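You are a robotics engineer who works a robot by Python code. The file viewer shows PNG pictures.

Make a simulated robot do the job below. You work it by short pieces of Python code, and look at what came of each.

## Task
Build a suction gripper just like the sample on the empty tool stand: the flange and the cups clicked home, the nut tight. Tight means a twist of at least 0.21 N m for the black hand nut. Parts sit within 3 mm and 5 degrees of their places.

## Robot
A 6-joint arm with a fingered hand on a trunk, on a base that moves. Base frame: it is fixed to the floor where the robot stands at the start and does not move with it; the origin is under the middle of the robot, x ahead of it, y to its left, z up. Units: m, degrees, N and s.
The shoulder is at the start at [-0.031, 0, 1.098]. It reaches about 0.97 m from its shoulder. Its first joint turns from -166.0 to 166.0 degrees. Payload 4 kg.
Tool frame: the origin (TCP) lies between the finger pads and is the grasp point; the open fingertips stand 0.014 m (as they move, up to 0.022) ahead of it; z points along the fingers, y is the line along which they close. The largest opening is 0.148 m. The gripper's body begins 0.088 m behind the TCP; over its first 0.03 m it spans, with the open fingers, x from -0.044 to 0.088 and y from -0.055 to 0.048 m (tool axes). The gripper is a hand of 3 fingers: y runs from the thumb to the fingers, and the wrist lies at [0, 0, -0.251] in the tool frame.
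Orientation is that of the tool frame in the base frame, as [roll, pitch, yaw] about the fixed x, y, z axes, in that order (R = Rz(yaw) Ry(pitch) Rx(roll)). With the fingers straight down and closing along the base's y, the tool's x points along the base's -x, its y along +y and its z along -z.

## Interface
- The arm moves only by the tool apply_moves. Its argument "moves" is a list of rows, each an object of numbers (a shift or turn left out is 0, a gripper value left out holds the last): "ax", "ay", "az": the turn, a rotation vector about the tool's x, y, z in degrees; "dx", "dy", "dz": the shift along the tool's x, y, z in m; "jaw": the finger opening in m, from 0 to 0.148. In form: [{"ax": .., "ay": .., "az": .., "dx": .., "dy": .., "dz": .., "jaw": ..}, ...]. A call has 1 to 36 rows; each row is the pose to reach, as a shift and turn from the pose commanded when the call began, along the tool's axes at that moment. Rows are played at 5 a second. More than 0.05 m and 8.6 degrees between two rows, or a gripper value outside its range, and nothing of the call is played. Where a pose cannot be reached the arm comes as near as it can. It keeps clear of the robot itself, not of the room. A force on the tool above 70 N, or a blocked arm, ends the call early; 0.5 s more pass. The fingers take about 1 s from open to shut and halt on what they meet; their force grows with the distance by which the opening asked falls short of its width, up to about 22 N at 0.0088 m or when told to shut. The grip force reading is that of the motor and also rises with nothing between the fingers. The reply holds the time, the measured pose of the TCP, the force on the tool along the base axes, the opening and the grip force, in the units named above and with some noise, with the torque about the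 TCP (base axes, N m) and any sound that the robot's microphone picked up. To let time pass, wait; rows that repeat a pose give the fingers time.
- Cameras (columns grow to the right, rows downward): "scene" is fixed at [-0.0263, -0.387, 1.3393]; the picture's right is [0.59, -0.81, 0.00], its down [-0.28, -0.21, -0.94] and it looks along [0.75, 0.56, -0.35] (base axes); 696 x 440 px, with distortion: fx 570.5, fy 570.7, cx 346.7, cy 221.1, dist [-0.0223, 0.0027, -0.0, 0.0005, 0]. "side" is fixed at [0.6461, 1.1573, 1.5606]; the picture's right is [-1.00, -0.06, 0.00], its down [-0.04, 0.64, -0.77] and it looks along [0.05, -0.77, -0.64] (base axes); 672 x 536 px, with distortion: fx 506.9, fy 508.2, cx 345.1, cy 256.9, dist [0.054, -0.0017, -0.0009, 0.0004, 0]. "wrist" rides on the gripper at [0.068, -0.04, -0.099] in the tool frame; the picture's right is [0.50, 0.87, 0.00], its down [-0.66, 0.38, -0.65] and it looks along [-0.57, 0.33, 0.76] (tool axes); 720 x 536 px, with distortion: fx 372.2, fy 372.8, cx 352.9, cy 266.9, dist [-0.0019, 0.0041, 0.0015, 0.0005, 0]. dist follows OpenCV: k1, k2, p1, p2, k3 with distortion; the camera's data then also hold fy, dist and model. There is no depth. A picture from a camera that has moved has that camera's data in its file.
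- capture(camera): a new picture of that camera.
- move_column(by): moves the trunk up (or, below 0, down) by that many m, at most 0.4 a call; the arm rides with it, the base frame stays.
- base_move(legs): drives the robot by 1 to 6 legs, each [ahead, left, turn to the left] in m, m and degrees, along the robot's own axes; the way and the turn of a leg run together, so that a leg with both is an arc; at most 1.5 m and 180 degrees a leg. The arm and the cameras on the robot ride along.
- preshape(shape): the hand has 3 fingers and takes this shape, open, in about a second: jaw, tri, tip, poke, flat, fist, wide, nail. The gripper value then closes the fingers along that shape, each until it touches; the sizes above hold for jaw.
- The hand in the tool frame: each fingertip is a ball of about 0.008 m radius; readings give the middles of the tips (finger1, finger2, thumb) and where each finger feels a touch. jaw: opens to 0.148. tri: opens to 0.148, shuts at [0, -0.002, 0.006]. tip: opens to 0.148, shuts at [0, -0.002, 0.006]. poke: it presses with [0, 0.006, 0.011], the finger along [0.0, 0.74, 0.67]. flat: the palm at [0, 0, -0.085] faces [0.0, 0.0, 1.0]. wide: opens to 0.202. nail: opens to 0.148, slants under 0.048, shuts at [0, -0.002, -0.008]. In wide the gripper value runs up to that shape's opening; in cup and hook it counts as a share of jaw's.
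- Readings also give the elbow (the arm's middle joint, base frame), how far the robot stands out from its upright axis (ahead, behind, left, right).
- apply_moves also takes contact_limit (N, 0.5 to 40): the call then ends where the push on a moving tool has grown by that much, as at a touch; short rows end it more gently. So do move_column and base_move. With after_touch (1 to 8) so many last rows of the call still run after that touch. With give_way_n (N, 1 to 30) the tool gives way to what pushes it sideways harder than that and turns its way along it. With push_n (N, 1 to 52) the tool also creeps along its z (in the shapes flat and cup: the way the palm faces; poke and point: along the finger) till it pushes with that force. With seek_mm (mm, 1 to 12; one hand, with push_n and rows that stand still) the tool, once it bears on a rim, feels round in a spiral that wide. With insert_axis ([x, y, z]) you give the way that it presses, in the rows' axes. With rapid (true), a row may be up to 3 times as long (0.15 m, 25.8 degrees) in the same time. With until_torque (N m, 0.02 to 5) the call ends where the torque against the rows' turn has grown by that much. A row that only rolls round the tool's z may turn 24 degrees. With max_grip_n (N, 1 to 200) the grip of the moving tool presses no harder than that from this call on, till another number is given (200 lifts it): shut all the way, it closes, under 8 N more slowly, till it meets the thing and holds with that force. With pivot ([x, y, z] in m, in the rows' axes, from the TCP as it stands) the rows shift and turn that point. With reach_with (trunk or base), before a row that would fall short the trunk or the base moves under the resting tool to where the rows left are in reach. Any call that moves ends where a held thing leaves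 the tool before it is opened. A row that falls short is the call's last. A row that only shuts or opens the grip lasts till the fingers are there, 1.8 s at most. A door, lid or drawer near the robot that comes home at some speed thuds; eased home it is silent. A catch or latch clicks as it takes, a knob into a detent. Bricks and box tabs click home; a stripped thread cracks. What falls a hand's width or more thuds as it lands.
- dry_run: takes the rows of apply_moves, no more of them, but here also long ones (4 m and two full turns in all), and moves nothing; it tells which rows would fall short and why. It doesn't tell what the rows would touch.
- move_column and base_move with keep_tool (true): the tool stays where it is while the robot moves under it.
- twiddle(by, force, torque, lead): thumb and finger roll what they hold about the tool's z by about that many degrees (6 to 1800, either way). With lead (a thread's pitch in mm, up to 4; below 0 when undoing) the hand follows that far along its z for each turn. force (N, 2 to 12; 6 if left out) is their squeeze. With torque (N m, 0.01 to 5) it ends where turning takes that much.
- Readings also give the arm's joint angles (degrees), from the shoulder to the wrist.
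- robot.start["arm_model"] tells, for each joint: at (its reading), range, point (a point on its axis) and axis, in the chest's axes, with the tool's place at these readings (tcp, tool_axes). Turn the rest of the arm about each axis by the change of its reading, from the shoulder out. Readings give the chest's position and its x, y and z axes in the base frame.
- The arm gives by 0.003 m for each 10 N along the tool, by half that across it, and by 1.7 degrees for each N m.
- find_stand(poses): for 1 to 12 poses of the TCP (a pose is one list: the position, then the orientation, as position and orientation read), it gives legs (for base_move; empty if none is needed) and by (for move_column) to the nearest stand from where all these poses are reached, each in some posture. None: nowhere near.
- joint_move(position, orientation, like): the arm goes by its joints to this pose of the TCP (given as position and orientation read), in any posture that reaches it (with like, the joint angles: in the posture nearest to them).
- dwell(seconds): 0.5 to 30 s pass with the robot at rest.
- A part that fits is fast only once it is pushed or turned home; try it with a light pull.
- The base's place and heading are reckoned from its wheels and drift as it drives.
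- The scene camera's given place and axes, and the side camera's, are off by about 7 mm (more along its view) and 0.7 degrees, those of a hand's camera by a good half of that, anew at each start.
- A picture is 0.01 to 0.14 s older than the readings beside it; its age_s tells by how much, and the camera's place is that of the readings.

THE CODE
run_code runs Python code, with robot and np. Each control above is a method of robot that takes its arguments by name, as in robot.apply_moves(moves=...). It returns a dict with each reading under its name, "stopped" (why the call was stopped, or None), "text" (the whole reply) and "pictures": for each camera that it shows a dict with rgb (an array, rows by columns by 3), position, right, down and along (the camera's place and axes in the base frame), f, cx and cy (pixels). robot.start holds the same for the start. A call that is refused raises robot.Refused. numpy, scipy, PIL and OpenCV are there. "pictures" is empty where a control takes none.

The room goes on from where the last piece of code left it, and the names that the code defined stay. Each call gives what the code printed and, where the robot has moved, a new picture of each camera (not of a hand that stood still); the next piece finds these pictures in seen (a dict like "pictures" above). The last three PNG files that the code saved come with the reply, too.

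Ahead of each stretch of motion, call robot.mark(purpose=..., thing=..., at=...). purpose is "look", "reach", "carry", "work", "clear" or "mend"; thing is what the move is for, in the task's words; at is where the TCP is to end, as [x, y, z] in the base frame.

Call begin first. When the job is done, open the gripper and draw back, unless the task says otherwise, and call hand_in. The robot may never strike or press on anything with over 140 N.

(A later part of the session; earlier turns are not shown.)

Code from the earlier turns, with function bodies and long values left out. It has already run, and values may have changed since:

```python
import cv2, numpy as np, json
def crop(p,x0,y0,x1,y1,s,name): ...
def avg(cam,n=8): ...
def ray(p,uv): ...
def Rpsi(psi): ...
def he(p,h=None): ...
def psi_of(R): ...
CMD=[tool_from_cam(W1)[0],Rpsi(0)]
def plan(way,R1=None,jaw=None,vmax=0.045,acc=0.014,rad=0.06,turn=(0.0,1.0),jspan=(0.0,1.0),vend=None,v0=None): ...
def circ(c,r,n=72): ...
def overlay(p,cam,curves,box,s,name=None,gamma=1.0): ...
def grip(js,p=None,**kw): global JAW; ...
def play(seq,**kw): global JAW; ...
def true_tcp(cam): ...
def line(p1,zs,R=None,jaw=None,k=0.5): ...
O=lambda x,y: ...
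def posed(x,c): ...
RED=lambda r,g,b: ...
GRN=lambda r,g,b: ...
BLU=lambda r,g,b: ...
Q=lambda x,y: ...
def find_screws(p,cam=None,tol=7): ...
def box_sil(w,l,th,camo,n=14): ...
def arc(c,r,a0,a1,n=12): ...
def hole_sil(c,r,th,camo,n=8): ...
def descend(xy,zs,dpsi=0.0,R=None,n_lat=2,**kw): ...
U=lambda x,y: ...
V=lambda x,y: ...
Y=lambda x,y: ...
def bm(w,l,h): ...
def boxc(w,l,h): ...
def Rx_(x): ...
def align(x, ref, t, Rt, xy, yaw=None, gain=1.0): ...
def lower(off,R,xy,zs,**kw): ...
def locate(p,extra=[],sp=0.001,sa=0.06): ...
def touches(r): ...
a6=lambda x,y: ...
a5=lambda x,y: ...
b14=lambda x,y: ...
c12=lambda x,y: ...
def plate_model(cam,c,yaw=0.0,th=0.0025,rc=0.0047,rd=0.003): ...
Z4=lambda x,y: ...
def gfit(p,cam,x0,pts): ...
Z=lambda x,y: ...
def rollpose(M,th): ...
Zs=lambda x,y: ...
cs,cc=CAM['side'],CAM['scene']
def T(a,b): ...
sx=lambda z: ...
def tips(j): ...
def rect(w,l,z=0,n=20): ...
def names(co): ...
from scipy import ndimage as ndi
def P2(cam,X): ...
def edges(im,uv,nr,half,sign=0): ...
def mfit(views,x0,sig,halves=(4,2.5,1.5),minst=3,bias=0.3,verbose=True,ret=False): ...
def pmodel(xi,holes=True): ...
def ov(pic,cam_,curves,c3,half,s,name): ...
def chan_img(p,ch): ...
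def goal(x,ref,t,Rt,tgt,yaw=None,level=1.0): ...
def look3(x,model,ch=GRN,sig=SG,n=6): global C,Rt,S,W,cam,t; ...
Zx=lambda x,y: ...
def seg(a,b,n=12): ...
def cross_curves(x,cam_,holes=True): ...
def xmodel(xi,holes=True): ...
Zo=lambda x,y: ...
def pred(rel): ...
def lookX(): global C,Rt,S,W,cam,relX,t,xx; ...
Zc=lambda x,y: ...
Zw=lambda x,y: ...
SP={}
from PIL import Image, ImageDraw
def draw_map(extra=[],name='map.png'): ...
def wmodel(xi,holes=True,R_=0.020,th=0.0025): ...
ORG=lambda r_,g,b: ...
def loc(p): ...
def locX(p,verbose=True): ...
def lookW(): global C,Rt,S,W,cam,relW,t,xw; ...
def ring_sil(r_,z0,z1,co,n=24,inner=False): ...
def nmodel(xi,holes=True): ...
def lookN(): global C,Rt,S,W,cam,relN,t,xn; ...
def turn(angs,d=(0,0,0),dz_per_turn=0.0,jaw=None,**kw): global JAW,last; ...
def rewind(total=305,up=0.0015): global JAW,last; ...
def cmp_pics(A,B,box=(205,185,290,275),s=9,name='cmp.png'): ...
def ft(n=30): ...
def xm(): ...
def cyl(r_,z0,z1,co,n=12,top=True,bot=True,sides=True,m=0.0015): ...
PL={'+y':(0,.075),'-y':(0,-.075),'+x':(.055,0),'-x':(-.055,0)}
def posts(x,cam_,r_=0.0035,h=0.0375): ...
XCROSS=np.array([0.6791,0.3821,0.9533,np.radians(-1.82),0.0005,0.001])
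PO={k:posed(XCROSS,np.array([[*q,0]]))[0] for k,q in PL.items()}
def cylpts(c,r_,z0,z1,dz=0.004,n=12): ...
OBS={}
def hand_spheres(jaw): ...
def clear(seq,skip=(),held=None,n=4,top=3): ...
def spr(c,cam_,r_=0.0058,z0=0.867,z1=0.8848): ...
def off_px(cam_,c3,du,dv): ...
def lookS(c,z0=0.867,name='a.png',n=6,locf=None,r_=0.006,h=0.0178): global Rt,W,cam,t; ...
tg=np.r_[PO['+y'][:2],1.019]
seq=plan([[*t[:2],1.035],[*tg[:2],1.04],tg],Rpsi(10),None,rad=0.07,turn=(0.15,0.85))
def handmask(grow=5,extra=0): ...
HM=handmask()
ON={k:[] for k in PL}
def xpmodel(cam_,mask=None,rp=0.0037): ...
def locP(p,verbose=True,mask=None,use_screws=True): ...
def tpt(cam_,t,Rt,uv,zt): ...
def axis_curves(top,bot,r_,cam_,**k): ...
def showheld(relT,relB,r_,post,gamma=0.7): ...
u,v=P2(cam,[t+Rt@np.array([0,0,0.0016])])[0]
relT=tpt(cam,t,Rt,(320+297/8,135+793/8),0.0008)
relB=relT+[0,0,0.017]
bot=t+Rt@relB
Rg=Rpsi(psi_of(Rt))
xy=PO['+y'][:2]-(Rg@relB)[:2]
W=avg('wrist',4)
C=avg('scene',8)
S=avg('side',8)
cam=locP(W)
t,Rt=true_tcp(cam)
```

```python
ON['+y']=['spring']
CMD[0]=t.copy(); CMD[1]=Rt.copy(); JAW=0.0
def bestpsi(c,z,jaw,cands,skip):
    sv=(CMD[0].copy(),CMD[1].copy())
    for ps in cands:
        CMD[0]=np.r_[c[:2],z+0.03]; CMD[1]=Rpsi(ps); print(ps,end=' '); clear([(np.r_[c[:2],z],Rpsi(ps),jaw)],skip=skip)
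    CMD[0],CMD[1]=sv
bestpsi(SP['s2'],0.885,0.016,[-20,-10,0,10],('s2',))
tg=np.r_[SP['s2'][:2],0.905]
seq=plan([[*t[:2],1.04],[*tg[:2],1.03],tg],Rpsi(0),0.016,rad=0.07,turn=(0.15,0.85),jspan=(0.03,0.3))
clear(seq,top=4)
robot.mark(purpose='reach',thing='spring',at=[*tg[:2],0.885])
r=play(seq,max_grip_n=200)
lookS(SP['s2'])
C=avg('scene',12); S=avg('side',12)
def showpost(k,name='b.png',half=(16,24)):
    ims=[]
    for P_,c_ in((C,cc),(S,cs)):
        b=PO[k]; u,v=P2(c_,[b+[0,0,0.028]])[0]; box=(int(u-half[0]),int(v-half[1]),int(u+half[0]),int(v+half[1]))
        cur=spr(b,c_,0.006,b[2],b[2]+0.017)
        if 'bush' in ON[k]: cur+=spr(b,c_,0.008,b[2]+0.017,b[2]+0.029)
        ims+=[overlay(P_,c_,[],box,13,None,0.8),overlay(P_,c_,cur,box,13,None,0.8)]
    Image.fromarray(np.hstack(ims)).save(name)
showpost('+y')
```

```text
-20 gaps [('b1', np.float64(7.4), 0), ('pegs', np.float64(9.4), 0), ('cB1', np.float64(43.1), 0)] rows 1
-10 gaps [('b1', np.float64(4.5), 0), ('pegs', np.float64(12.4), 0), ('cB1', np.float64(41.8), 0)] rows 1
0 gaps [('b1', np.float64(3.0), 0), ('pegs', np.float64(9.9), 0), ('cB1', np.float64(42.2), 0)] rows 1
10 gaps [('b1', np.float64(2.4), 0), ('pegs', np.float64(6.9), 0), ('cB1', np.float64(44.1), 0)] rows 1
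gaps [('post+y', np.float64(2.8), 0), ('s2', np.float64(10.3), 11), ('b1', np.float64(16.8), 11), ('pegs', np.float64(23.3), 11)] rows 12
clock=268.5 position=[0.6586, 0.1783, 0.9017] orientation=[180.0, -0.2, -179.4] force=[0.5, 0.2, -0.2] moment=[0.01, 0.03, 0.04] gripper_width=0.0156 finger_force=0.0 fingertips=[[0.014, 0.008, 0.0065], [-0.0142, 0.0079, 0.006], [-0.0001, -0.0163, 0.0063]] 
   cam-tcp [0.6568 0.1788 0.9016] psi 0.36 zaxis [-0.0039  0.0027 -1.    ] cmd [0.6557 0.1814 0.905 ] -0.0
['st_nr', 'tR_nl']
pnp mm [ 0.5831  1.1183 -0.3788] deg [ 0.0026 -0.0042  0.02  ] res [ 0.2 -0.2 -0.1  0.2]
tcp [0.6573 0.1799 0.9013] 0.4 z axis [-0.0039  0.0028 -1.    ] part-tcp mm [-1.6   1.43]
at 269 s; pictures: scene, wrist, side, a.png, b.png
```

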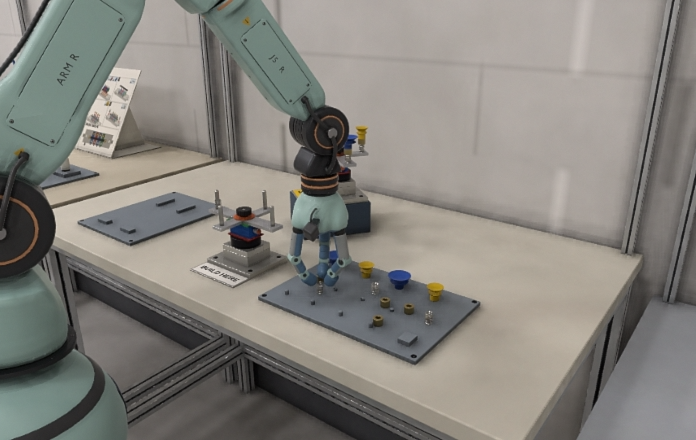

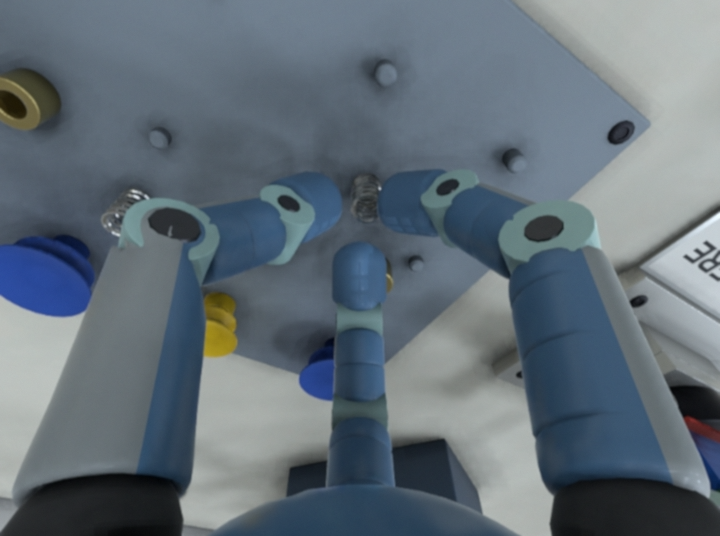

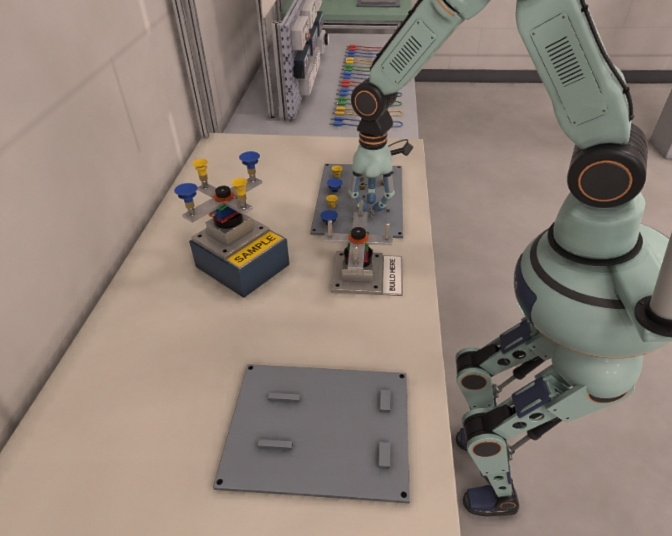

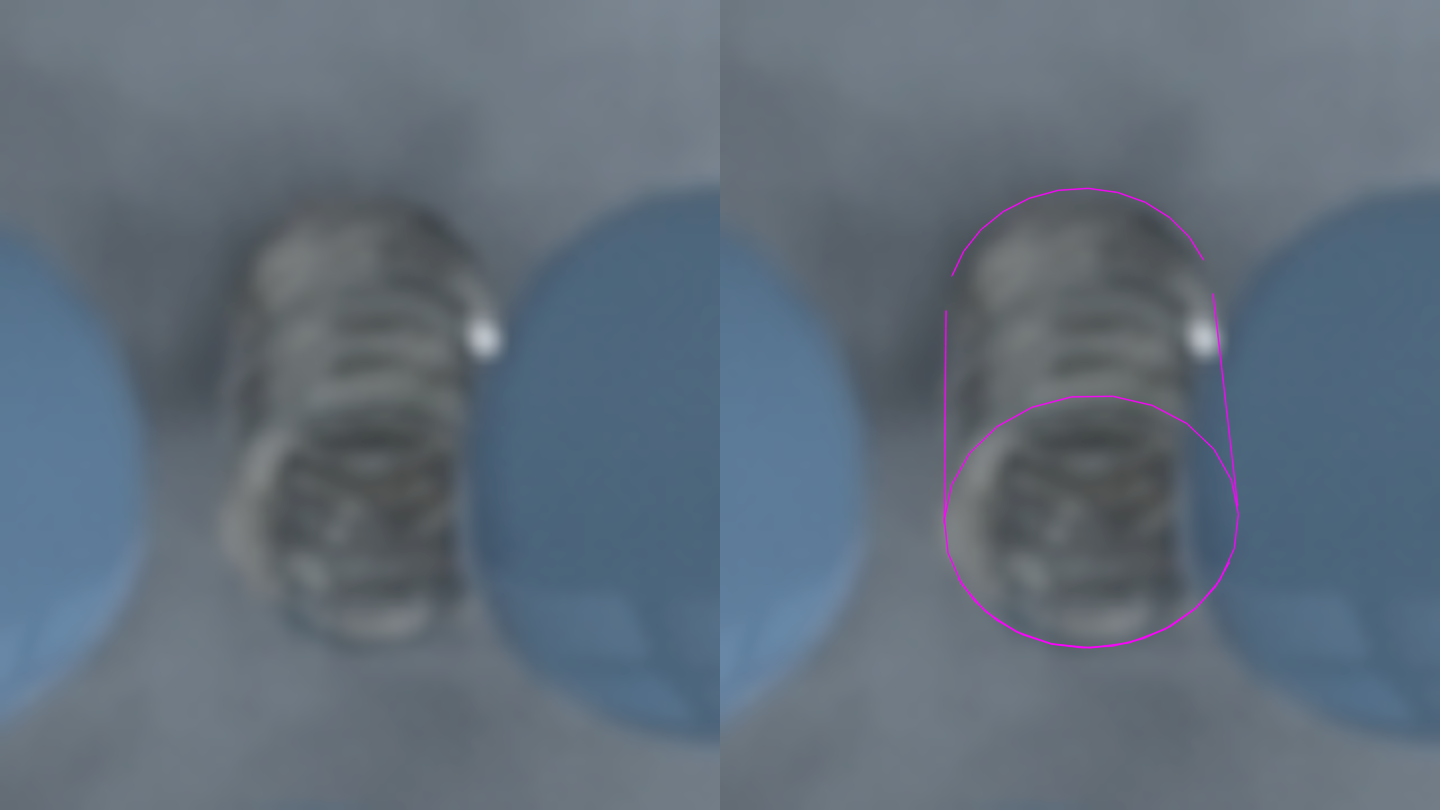

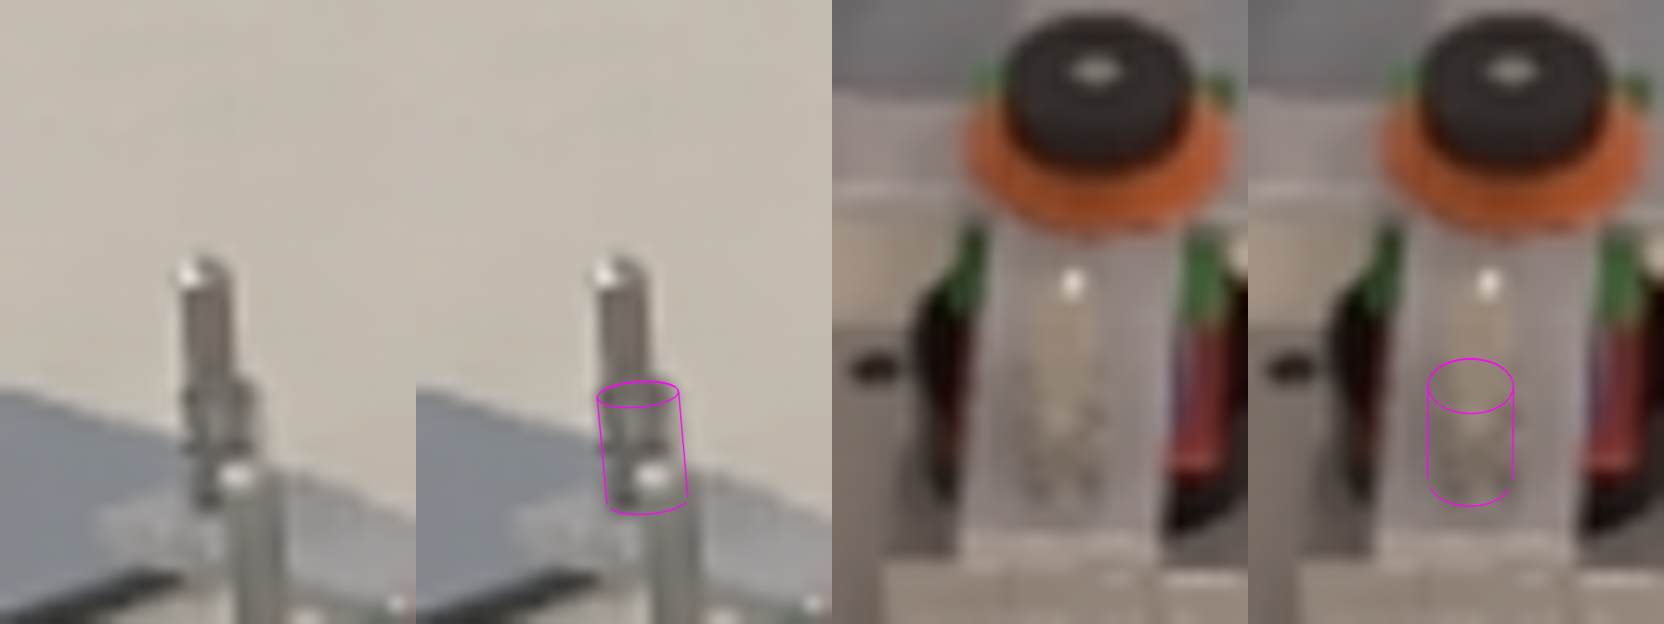

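```python
CMD[0]=t.copy(); CMD[1]=Rt.copy()
r=descend(SP['s2'][:2],[0.897,0.890,0.886,0.8845],R=Rpsi(-9),n_lat=3)
lookS(SP['s2'])
```

```text
clock=269.6 position=[0.6556, 0.1816, 0.8858] orientation=[180.0, -0.1, 170.8] force=[0.7, 0.1, 0.0] moment=[-0.03, 0.01, 0.0] gripper_width=0.0156 finger_force=0.1 fingertips=[[0.014, 0.008, 0.0065], [-0.0142, 0.0079, 0.006], [-0.0001, -0.0163, 0.0063]] 
   cam-tcp [0.6556 0.1818 0.8856] psi -9.26 zaxis [-0.0021  0.0005 -1.    ] cmd [0.6557 0.1814 0.8845] -9.0
['st_nr', 'tR_nl']
pnp mm [-0.3731  0.7127  0.0809] deg [ 0.0092 -0.0005  0.031 ] res [ 0.2 -0.1 -0.1  0.1]
tcp [0.6552 0.1826 0.8856] -9.2 z axis [-0.0021  0.0006 -1.    ] part-tcp mm [ 0.56 -1.18]
at 270 s; pictures: scene, wrist, side, a.png
```

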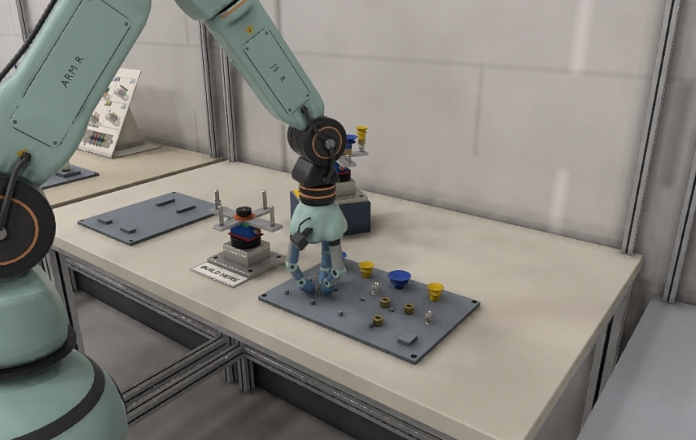

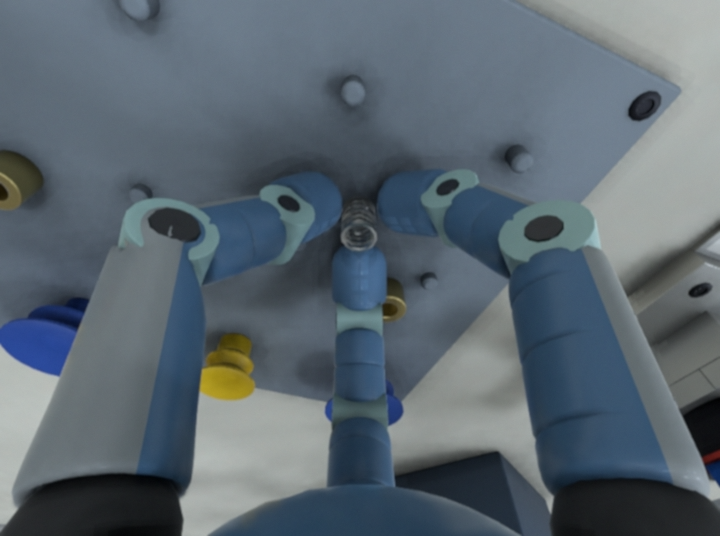

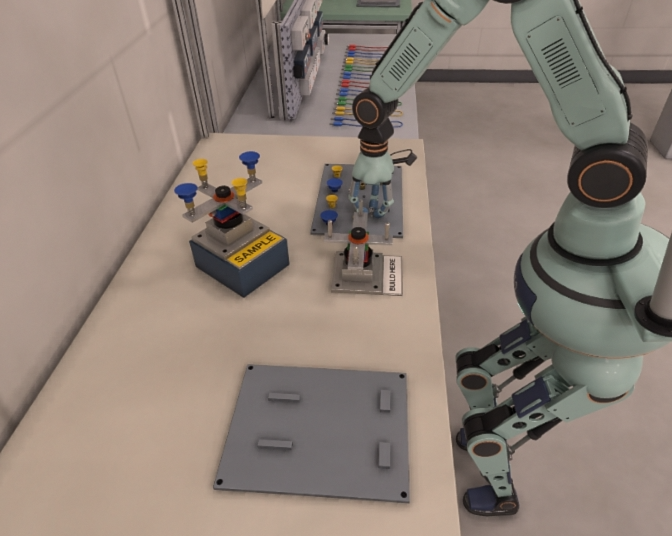

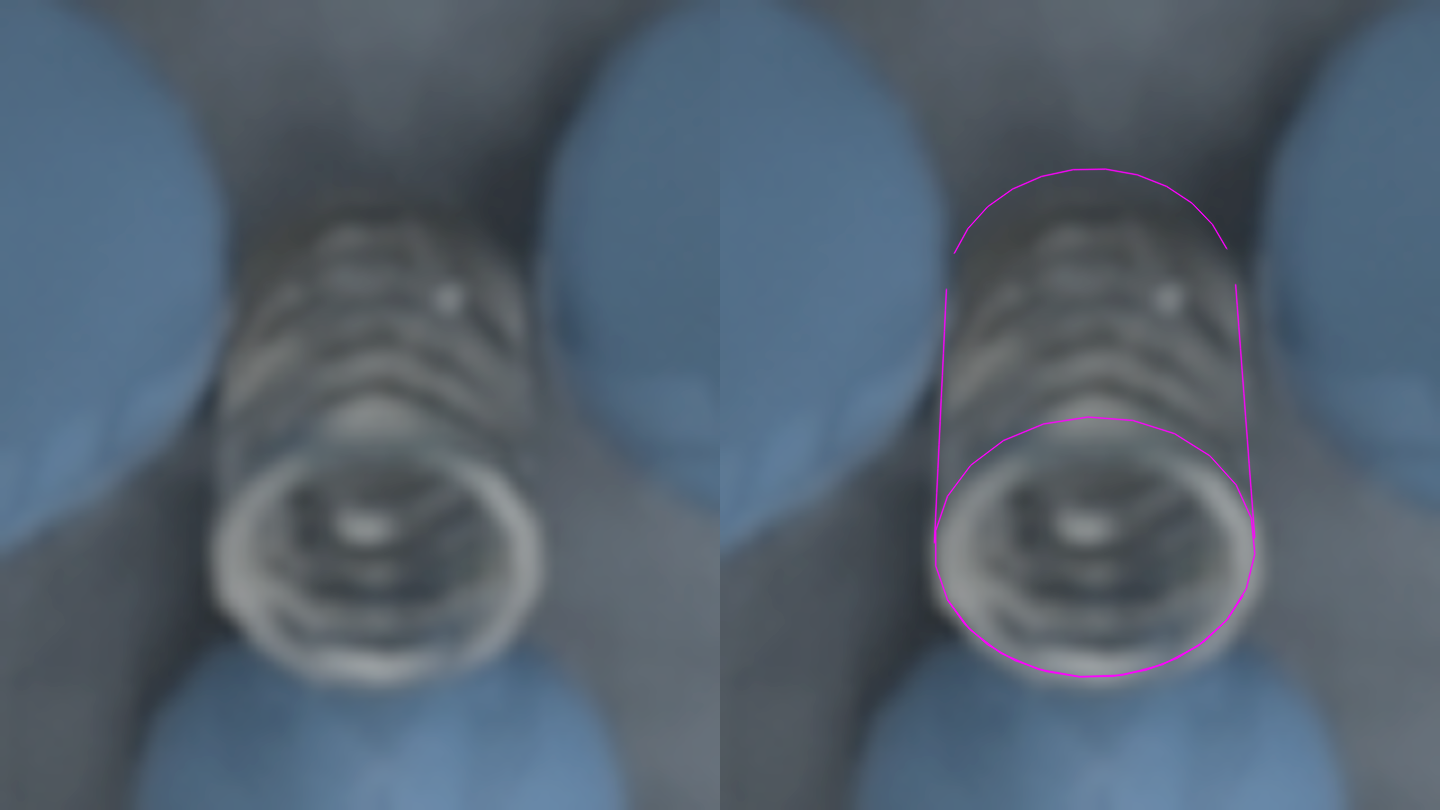

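```python
CMD[0]=t.copy(); CMD[1]=Rt.copy()
r=grip([0.0],max_grip_n=4)
Wg=avg('wrist',3); crop(Wg,320,160,400,265,8,'g.png')
def held_ok(r):
    tc=r['touch']; return sum(1 for q in tc if q is not None and q!='-')>=3
print(r['touch'])
def carry_to(k,zh,thing,held,zend,psi=10,ztop=1.04,rel=(0,-0.0015)):
    global r
    tg=np.r_[PO[k][:2]-(Rpsi(psi)@np.array([*rel,0]))[:2],zh]
    seq=plan([[*CMD[0][:2],ztop-0.005],[*tg[:2],ztop],tg],Rpsi(psi),None,rad=0.07,turn=(0.15,0.85))
    clear(seq,held=held,top=4)
    robot.mark(purpose='carry',thing=thing,at=[*tg[:2],zend])
    r=play(seq)
def lookP(n=6,mask=None):
    global W,C,S,cam,t,Rt
    W=avg('wrist',n); C=avg('scene',12); S=avg('side',12); cam=locP(W,mask=mask); t,Rt=true_tcp(cam); print('tcp',t,round(psi_of(Rt),1),Rt[:,2].round(4))
    overlay(W,cam,cam['cur'],(60,0,660,330),2,'o.png')
if 'touch' in r and held_ok(r):
    del OBS['s2']
    carry_to('+x',1.019,'spring',(0.006,0.0195),0.974)
    lookP(); relT=np.array([-0.0003,-0.0015,0.0003]); relB=relT+[0,0,0.017]; showheld(relT,relB,0.0061,'+x')
```

```text
clock=270.5 position=[0.6557, 0.1817, 0.8861] orientation=[180.0, -0.1, 170.9] force=[0.2, -0.9, -0.4] moment=[-0.01, 0.01, -0.02] gripper_width=0.0091 finger_force=3.8 fingertips=[[0.0109, 0.0056, 0.0044], [-0.011, 0.0064, 0.0053], [0.0005, -0.0113, 0.0071]] 
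   > mean force: [0.29, 0.04, 0.28]
   > touch: [[0.0047, 0.0048, 0.005], [-0.0049, 0.002, 0.0063], [-0.0012, -0.0061, 0.0059]]
   cam-tcp [0.6556 0.1819 0.8858] psi -9.17 zaxis [-0.0017  0.0003 -1.    ] cmd [0.6552 0.1826 0.8856] -9.23
[[0.0047, 0.0048, 0.005], [-0.0049, 0.002, 0.0063], [-0.0012, -0.0061, 0.0059]]
gaps [('post+x', np.float64(5.8), 10), ('b1', np.float64(9.7), 0), ('pegs', np.float64(14.2), 0), ('post-y', np.float64(31.5), 7)] rows 11
clock=273.1 position=[0.7334, 0.3822, 1.0202] orientation=[179.9, -0.1, -169.7] force=[-0.6, 0.1, -0.5] moment=[0.01, 0.04, 0.0] gripper_width=0.009 finger_force=3.8 fingertips=[[0.0109, 0.0056, 0.0044], [-0.0109, 0.0064, 0.0068], [0.0007, -0.0114, 0.0058]] 
   > touch: [[0.0047, 0.0041, 0.0053], [-0.0054, 0.0039, 0.0061], [-0.0011, -0.0053, 0.0055]]
   cam-tcp [0.7339 0.3823 1.0189] psi 10.19 zaxis [-0.0038 -0.0025 -1.    ] cmd [0.7338 0.3818 1.019 ] 10.0
['st_nl', 'st_fr', 'st_fl', 'tL_fr', 'sa_nl']
pnp mm [-1.0167  0.7748  0.6099] deg [ 0.0198 -0.006   0.0597] res [-0.2 -0.  -0.   0.   0.2 -0.1  0.3  0.1  0.   0.1]
mfit [0.6783 0.3825 0.9534] [-1.67  0.04  0.05] [] n [41] bias [0.43] med 0.28
locP shift mm [ 0.82 -0.4  -0.11]
tcp [0.7336 0.3826 1.0195] 10.1 [-0.0038 -0.0023 -1.    ]
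bottom [0.7341 0.3811 1.0022] off post mm [0.05 0.79] top off [0.12 0.83]
at 273 s; pictures: scene, wrist, side, o.png, a.png, b.png
```

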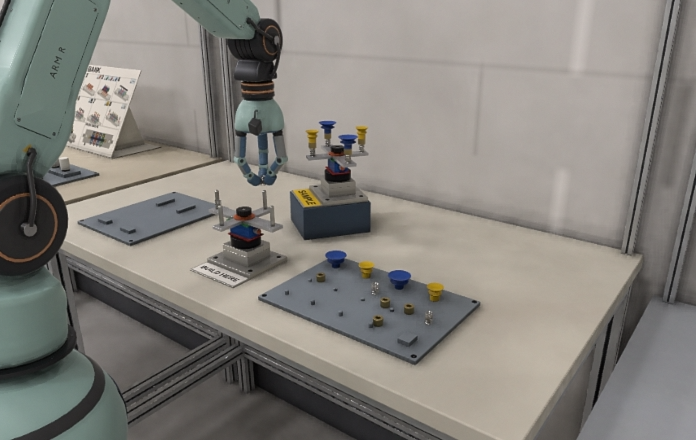

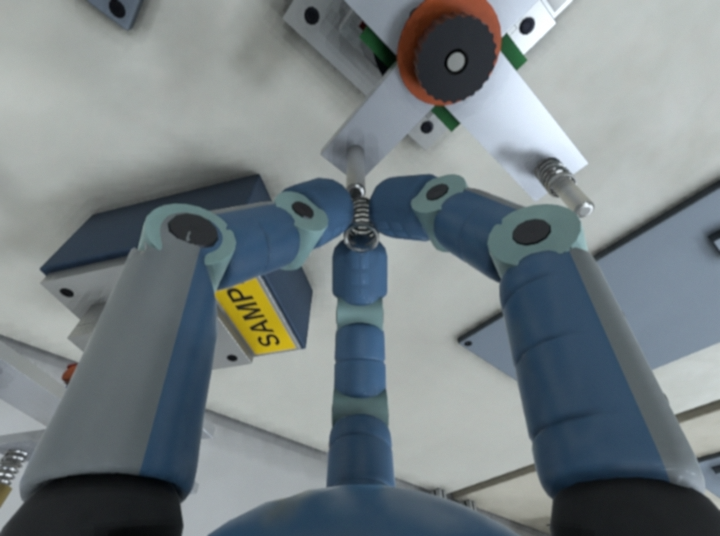

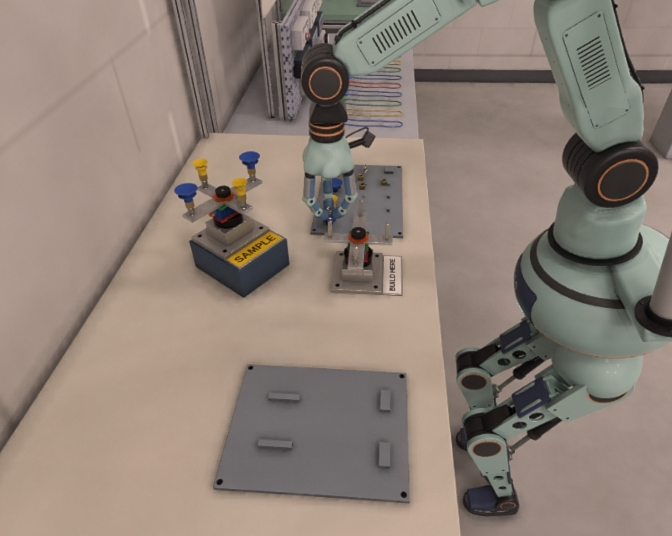

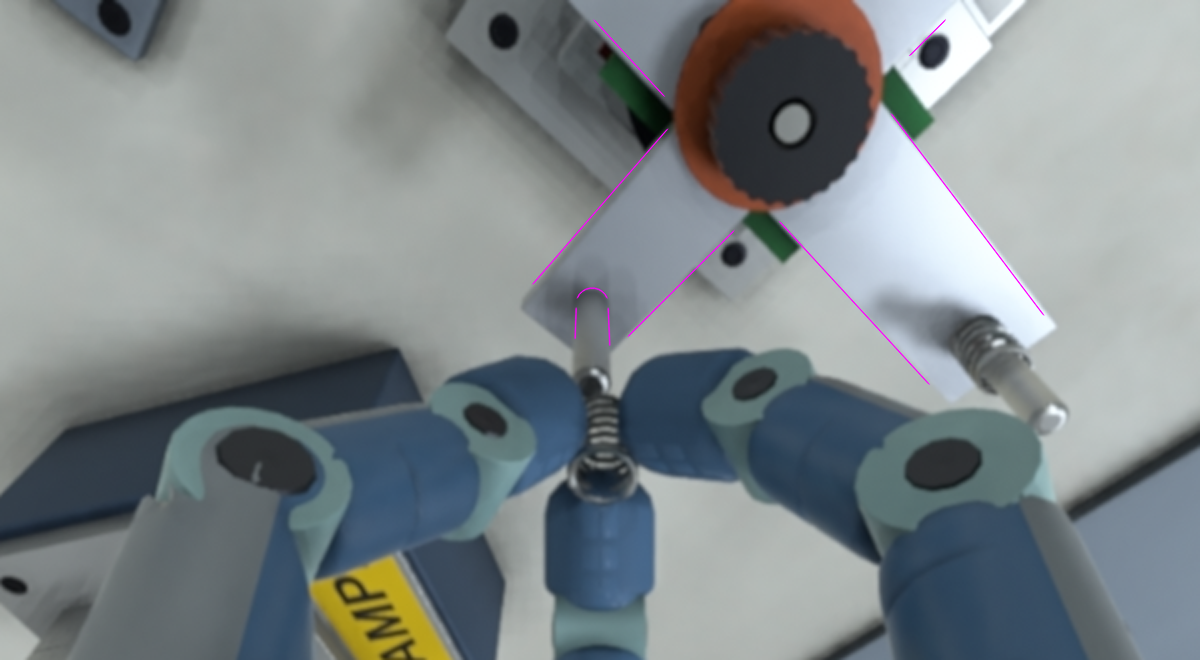

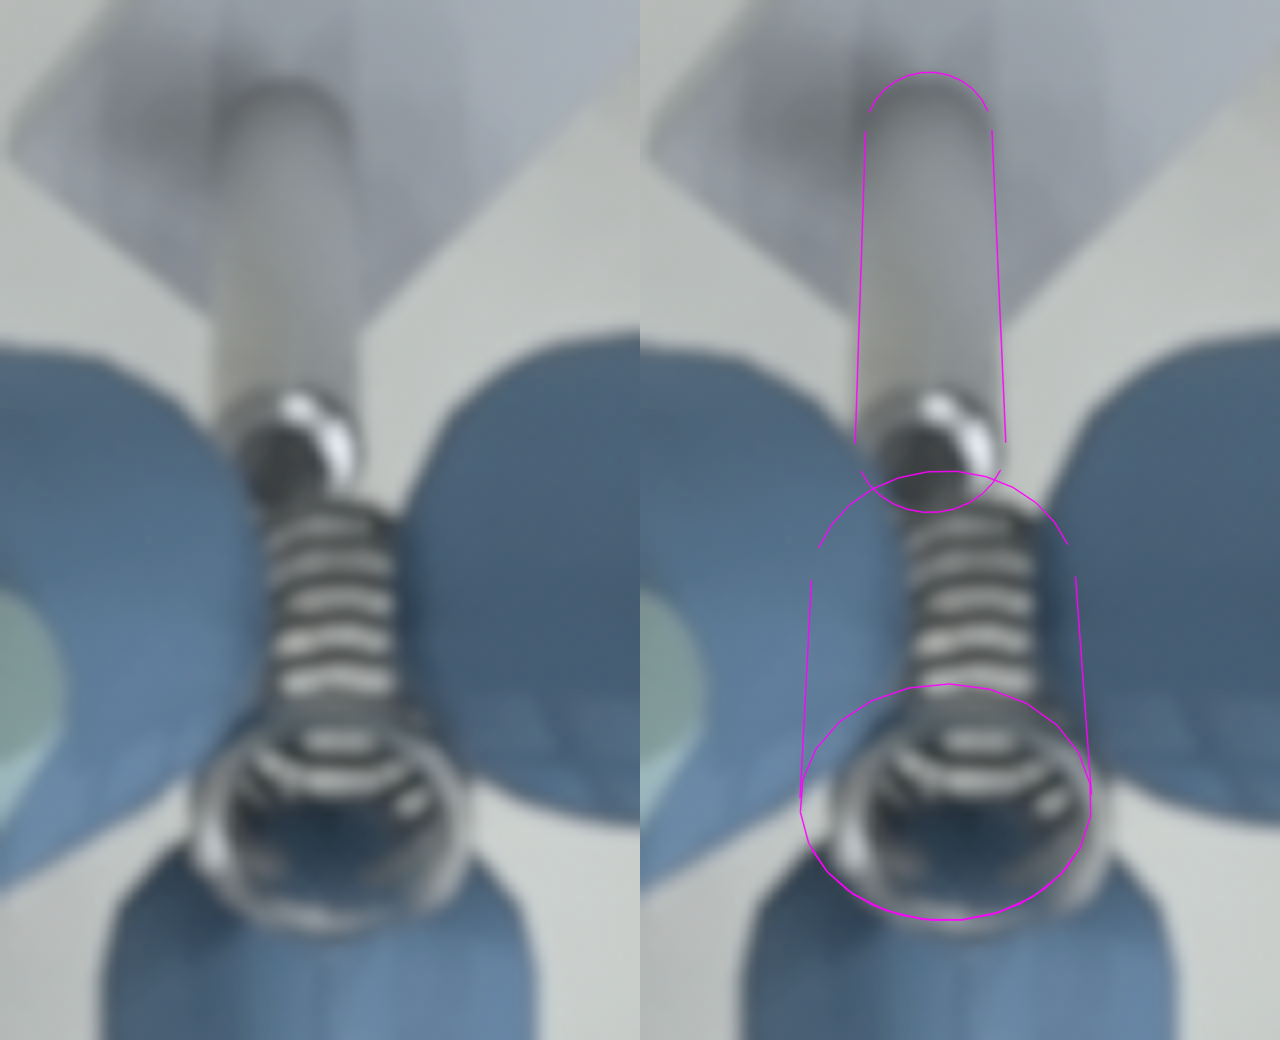

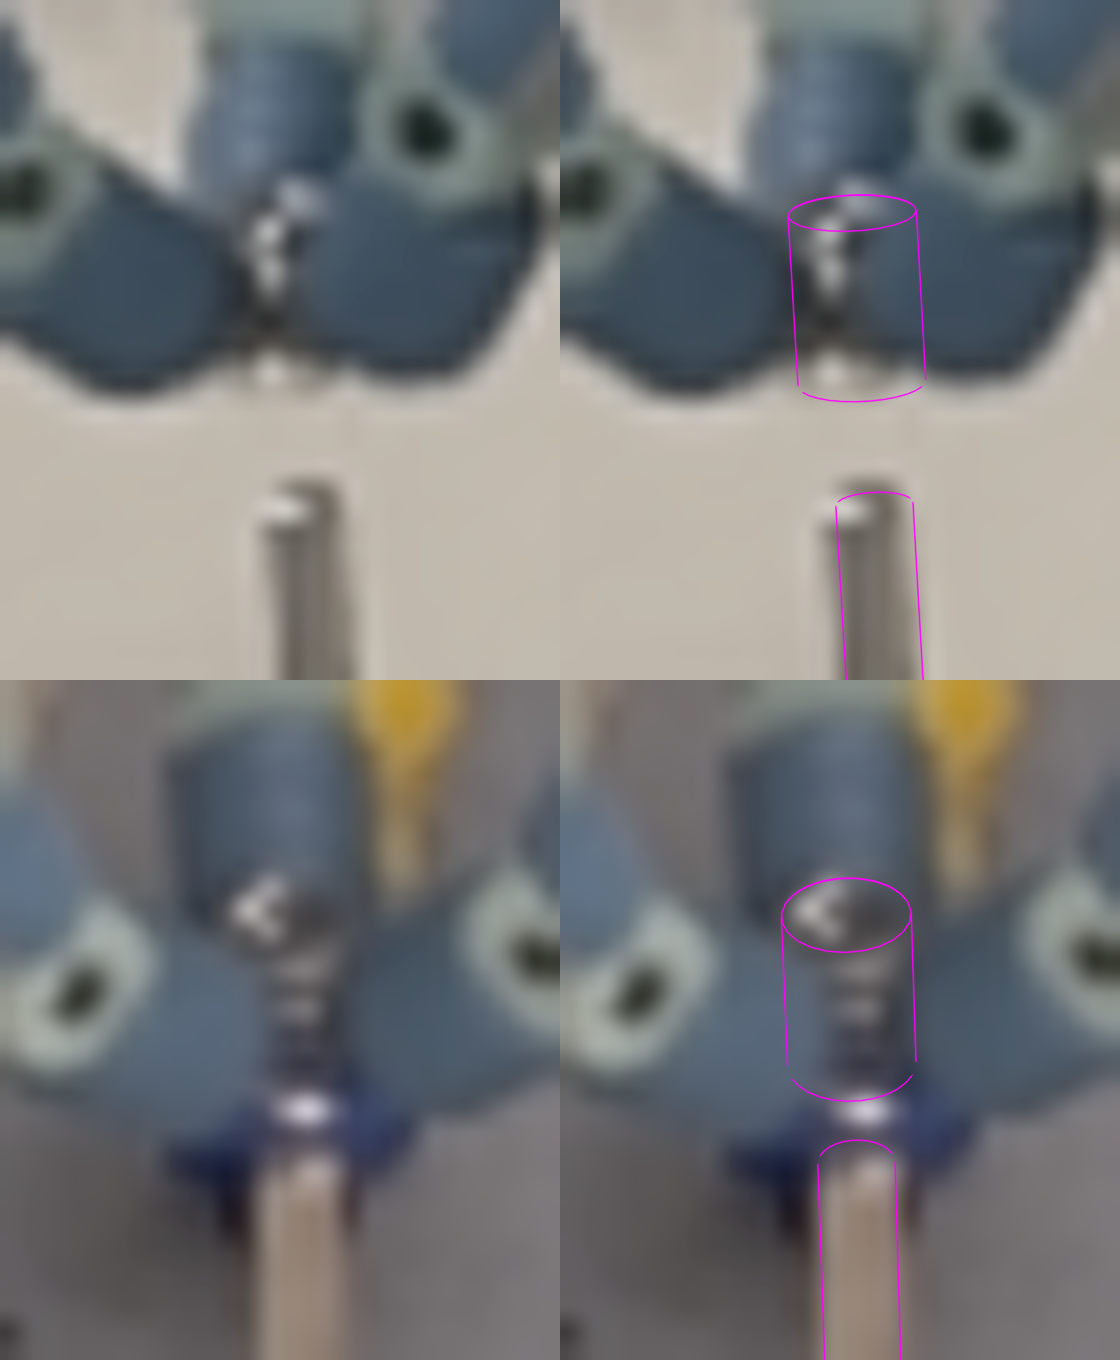

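```python
def setrel(u,v,zt,h):
    global relT,relB
    relT=tpt(cam,t,Rt,(320+(u+0.5)/8-0.5,135+(v+0.5)/8-0.5),zt); relB=relT+[0,0,h]; print('rel',relT.round(4))
def insert(k,zs,dxy=(0,0),**kw):
    global r
    CMD[0]=t.copy(); CMD[1]=Rt.copy(); Rg=Rpsi(psi_of(Rt)); xy=PO[k][:2]-(Rg@relB)[:2]+np.array(dxy); print('shift mm',((xy-t[:2])*1000).round(2))
    r=descend(xy,zs,R=Rg,**kw)
setrel(331,816,0.0,0.017)
insert('+x',[1.015,1.012,1.010,1.008,1.0065,1.005],contact_limit=2.5)
lookP(); showheld(relT,relB,0.0061,'+x')
```

```text
rel [-0.     -0.0004  0.    ]
shift mm [ 0.33 -1.86]
clock=274.6 position=[0.7342, 0.3797, 1.005] orientation=[179.7, 0.4, -169.6] force=[0.1, 0.1, 0.8] moment=[0.02, 0.01, 0.0] gripper_width=0.0082 finger_force=4.2 fingertips=[[0.0081, 0.0059, 0.0054], [-0.0098, 0.0048, 0.0049], [0.0002, -0.0098, 0.0049]] 
   > touch: [[0.0048, 0.004, 0.0046], [-0.0051, 0.0023, 0.005], [-0.0004, -0.0047, 0.005]]
   cam-tcp [0.7354 0.379  1.0036] psi 10.4 zaxis [ 0.0051  0.0032 -1.    ] cmd [0.734  0.3807 1.005 ] 10.1
['st_nl', 'st_fr', 'st_fl', 'tL_fr', 'sa_nl']
pnp mm [-2.2917  0.908   0.6583] deg [ 0.0383 -0.0288  0.0353] res [-0.2 -0.7  1.2  0.5 -0.1 -0.5  0.   0.5 -0.1  0.2]
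mfit [0.6782 0.3819 0.9533] [-1.71  0.04  0.05] [] n [35] bias [0.38] med 0.34
locP shift mm [0.86 0.17 0.01]
tcp [0.7339 0.3801 1.0043] 10.3 [ 0.0055  0.0037 -1.    ]
bottom [0.7342 0.3798 0.9873] off post mm [ 0.08 -0.56] top off [-0.01 -0.63]
at 275 s; pictures: scene, wrist, side, o.png, a.png, b.png
```

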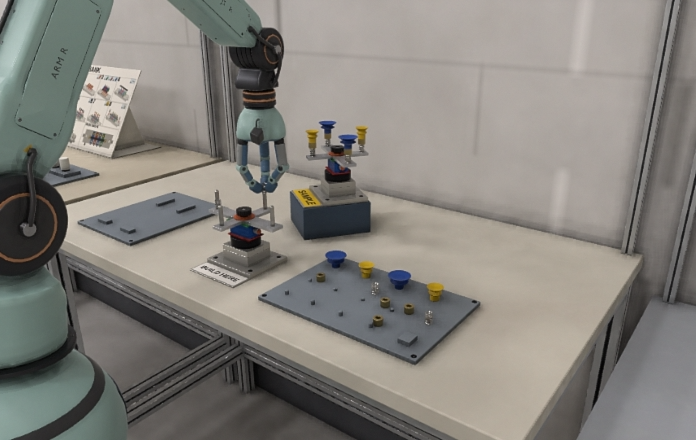

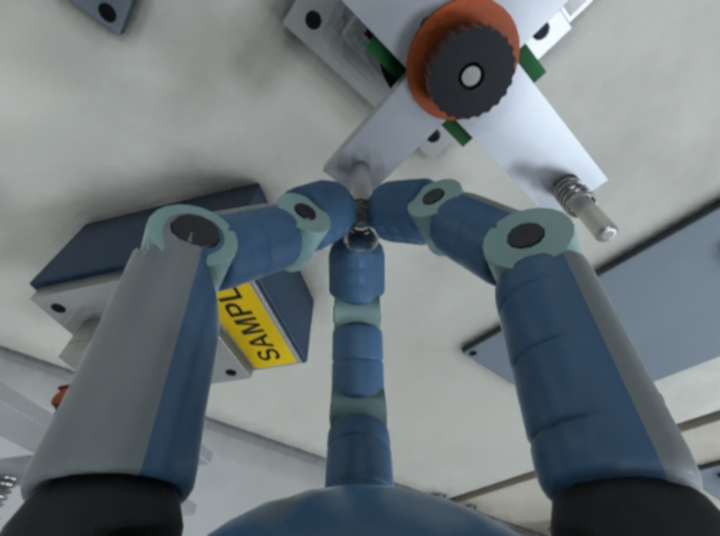

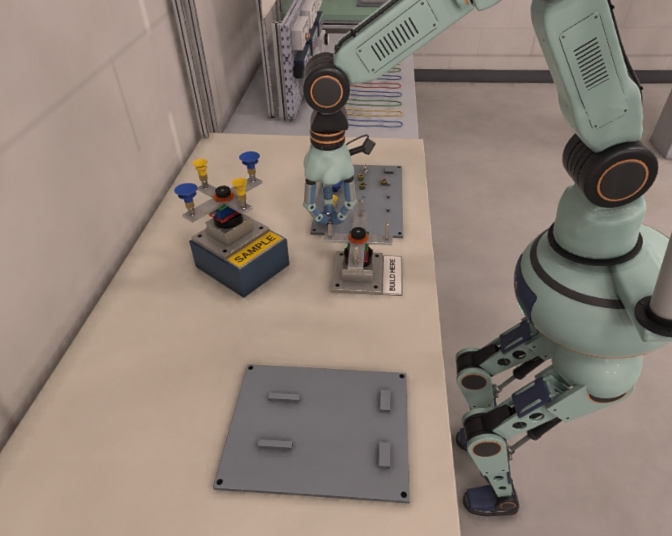

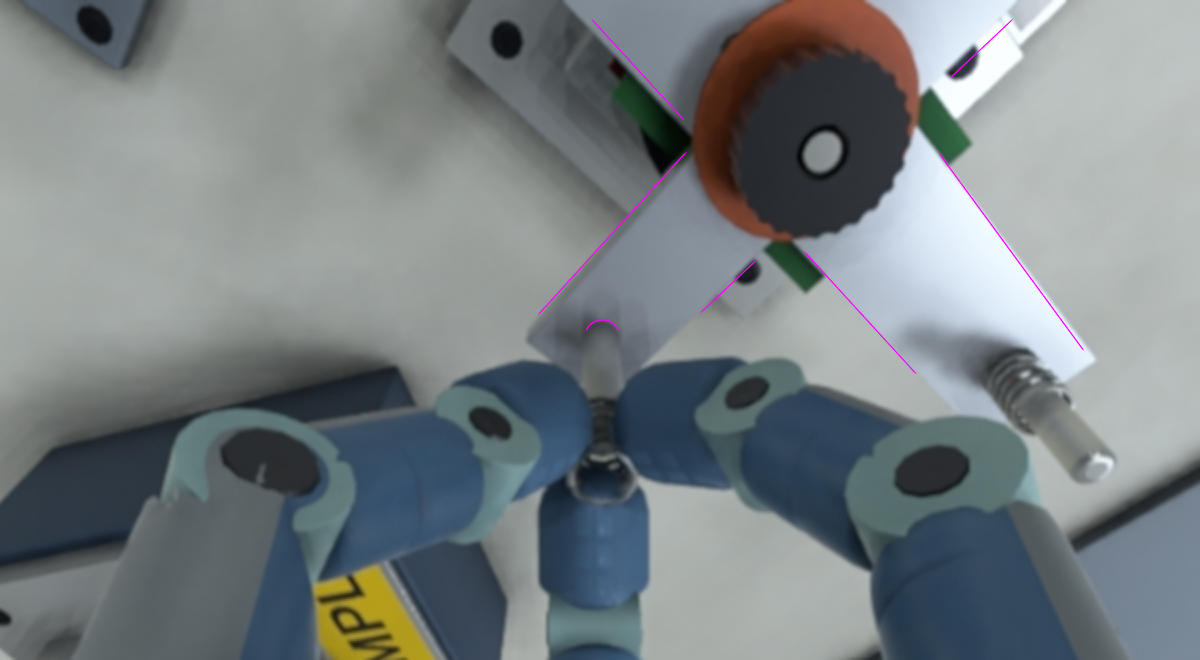

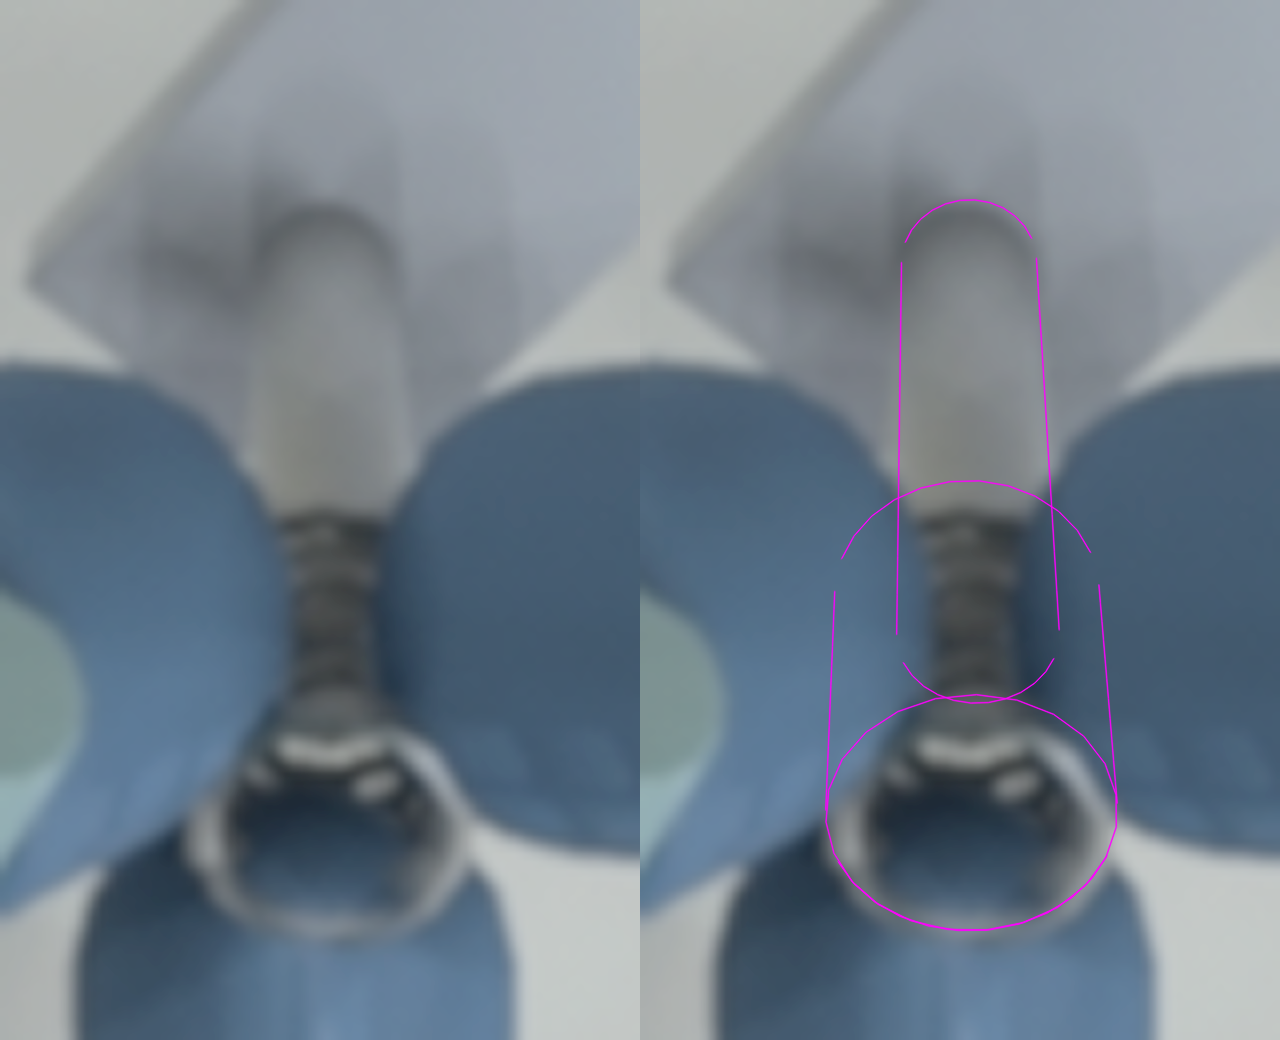

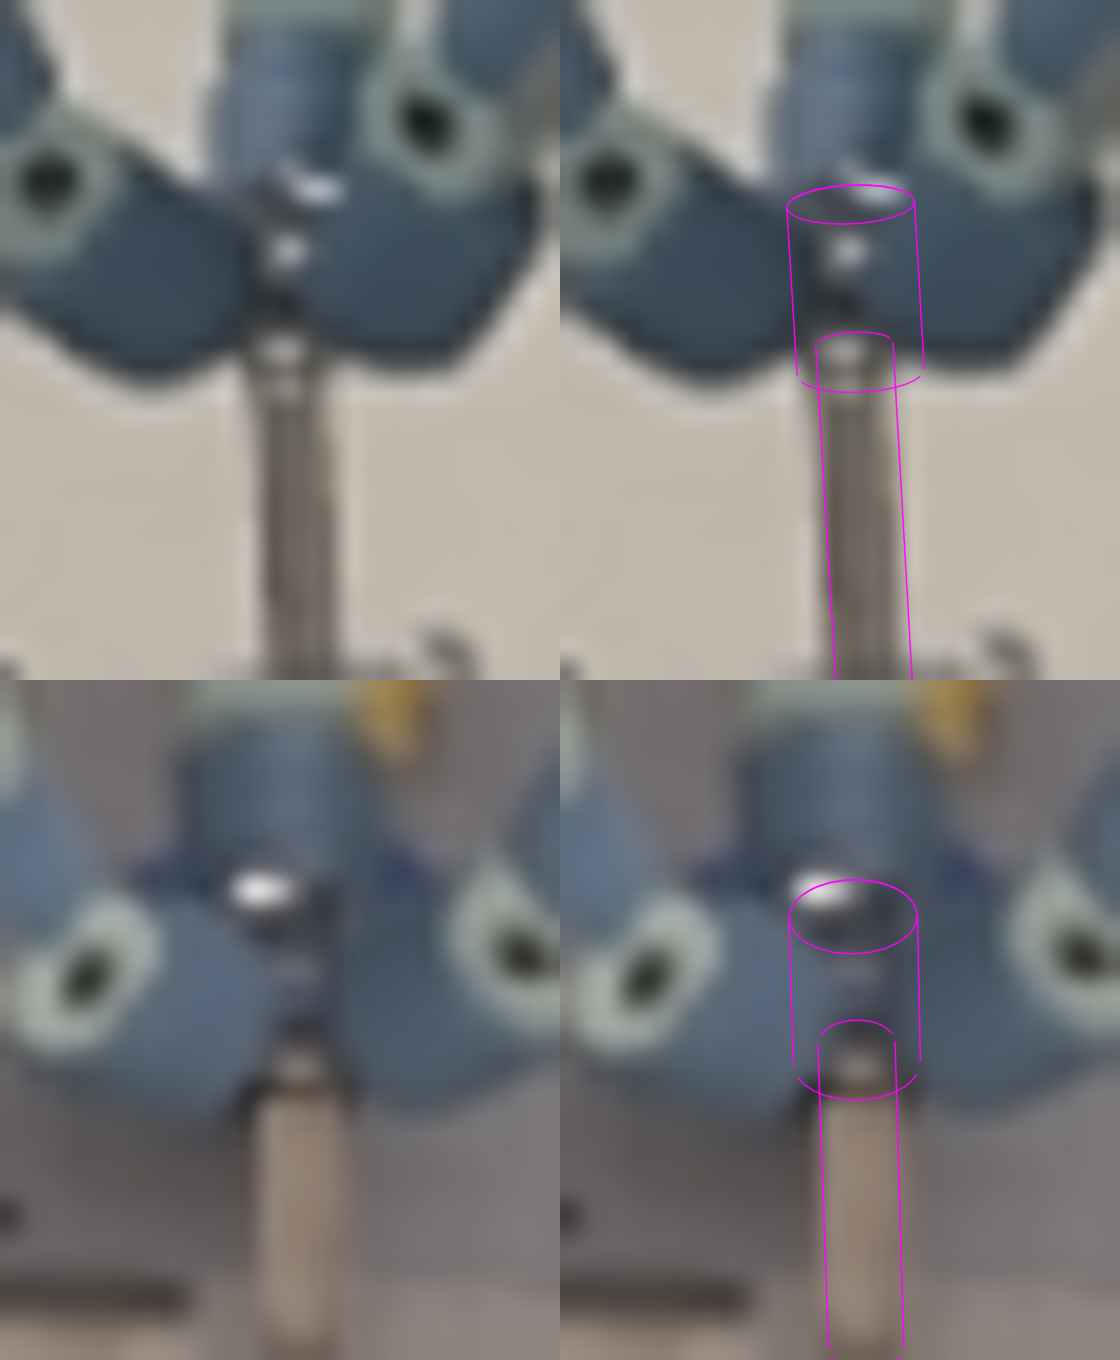

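```python
CMD[0]=t.copy(); CMD[1]=Rt.copy()
p_=t.copy()
r=play([(p_+[0,0.0002,-0.003],Rt,None),(p_+[0,0.0003,-0.0055],Rt,None),(p_+[0,0.0003,-0.006],Rt,0.016)],max_grip_n=200)
lookP(); ON['+x']=['spring']; showpost('+x'); crop(W,320,135,400,265,8,'a.png')
```

```text
clock=276.0 position=[0.7344, 0.38, 0.9979] orientation=[179.7, 0.4, -169.7] force=[0.3, 0.9, 0.0] moment=[-0.02, -0.02, -0.02] gripper_width=0.0162 finger_force=0.0 fingertips=[[0.0127, 0.007, 0.0057], [-0.0133, 0.0075, 0.006], [0.0003, -0.016, 0.0062]] 
   cam-tcp [0.7347 0.379  0.999 ] psi 10.21 zaxis [ 0.0039  0.0029 -1.    ] cmd [0.7339 0.3804 0.9983] 10.32
['st_fr', 'tR_fl', 'tL_fr', 'sa_nl']
pnp mm [-1.3102  1.3972 -0.5167] deg [-0.005   0.0246  0.0457] res [ 0.1  0.  -0.1  0.1  0.2 -0.1  0.1 -0.2]
mfit [0.6788 0.3821 0.9544] [-1.54  0.03  0.06] [] n [43] bias [0.36] med 0.13
locP shift mm [ 0.26  0.05 -1.06]
tcp [0.7336 0.3802 0.9974] 10.0 [ 0.0035  0.0028 -1.    ]
at 276 s; pictures: scene, wrist, side, o.png, b.png, a.png
```

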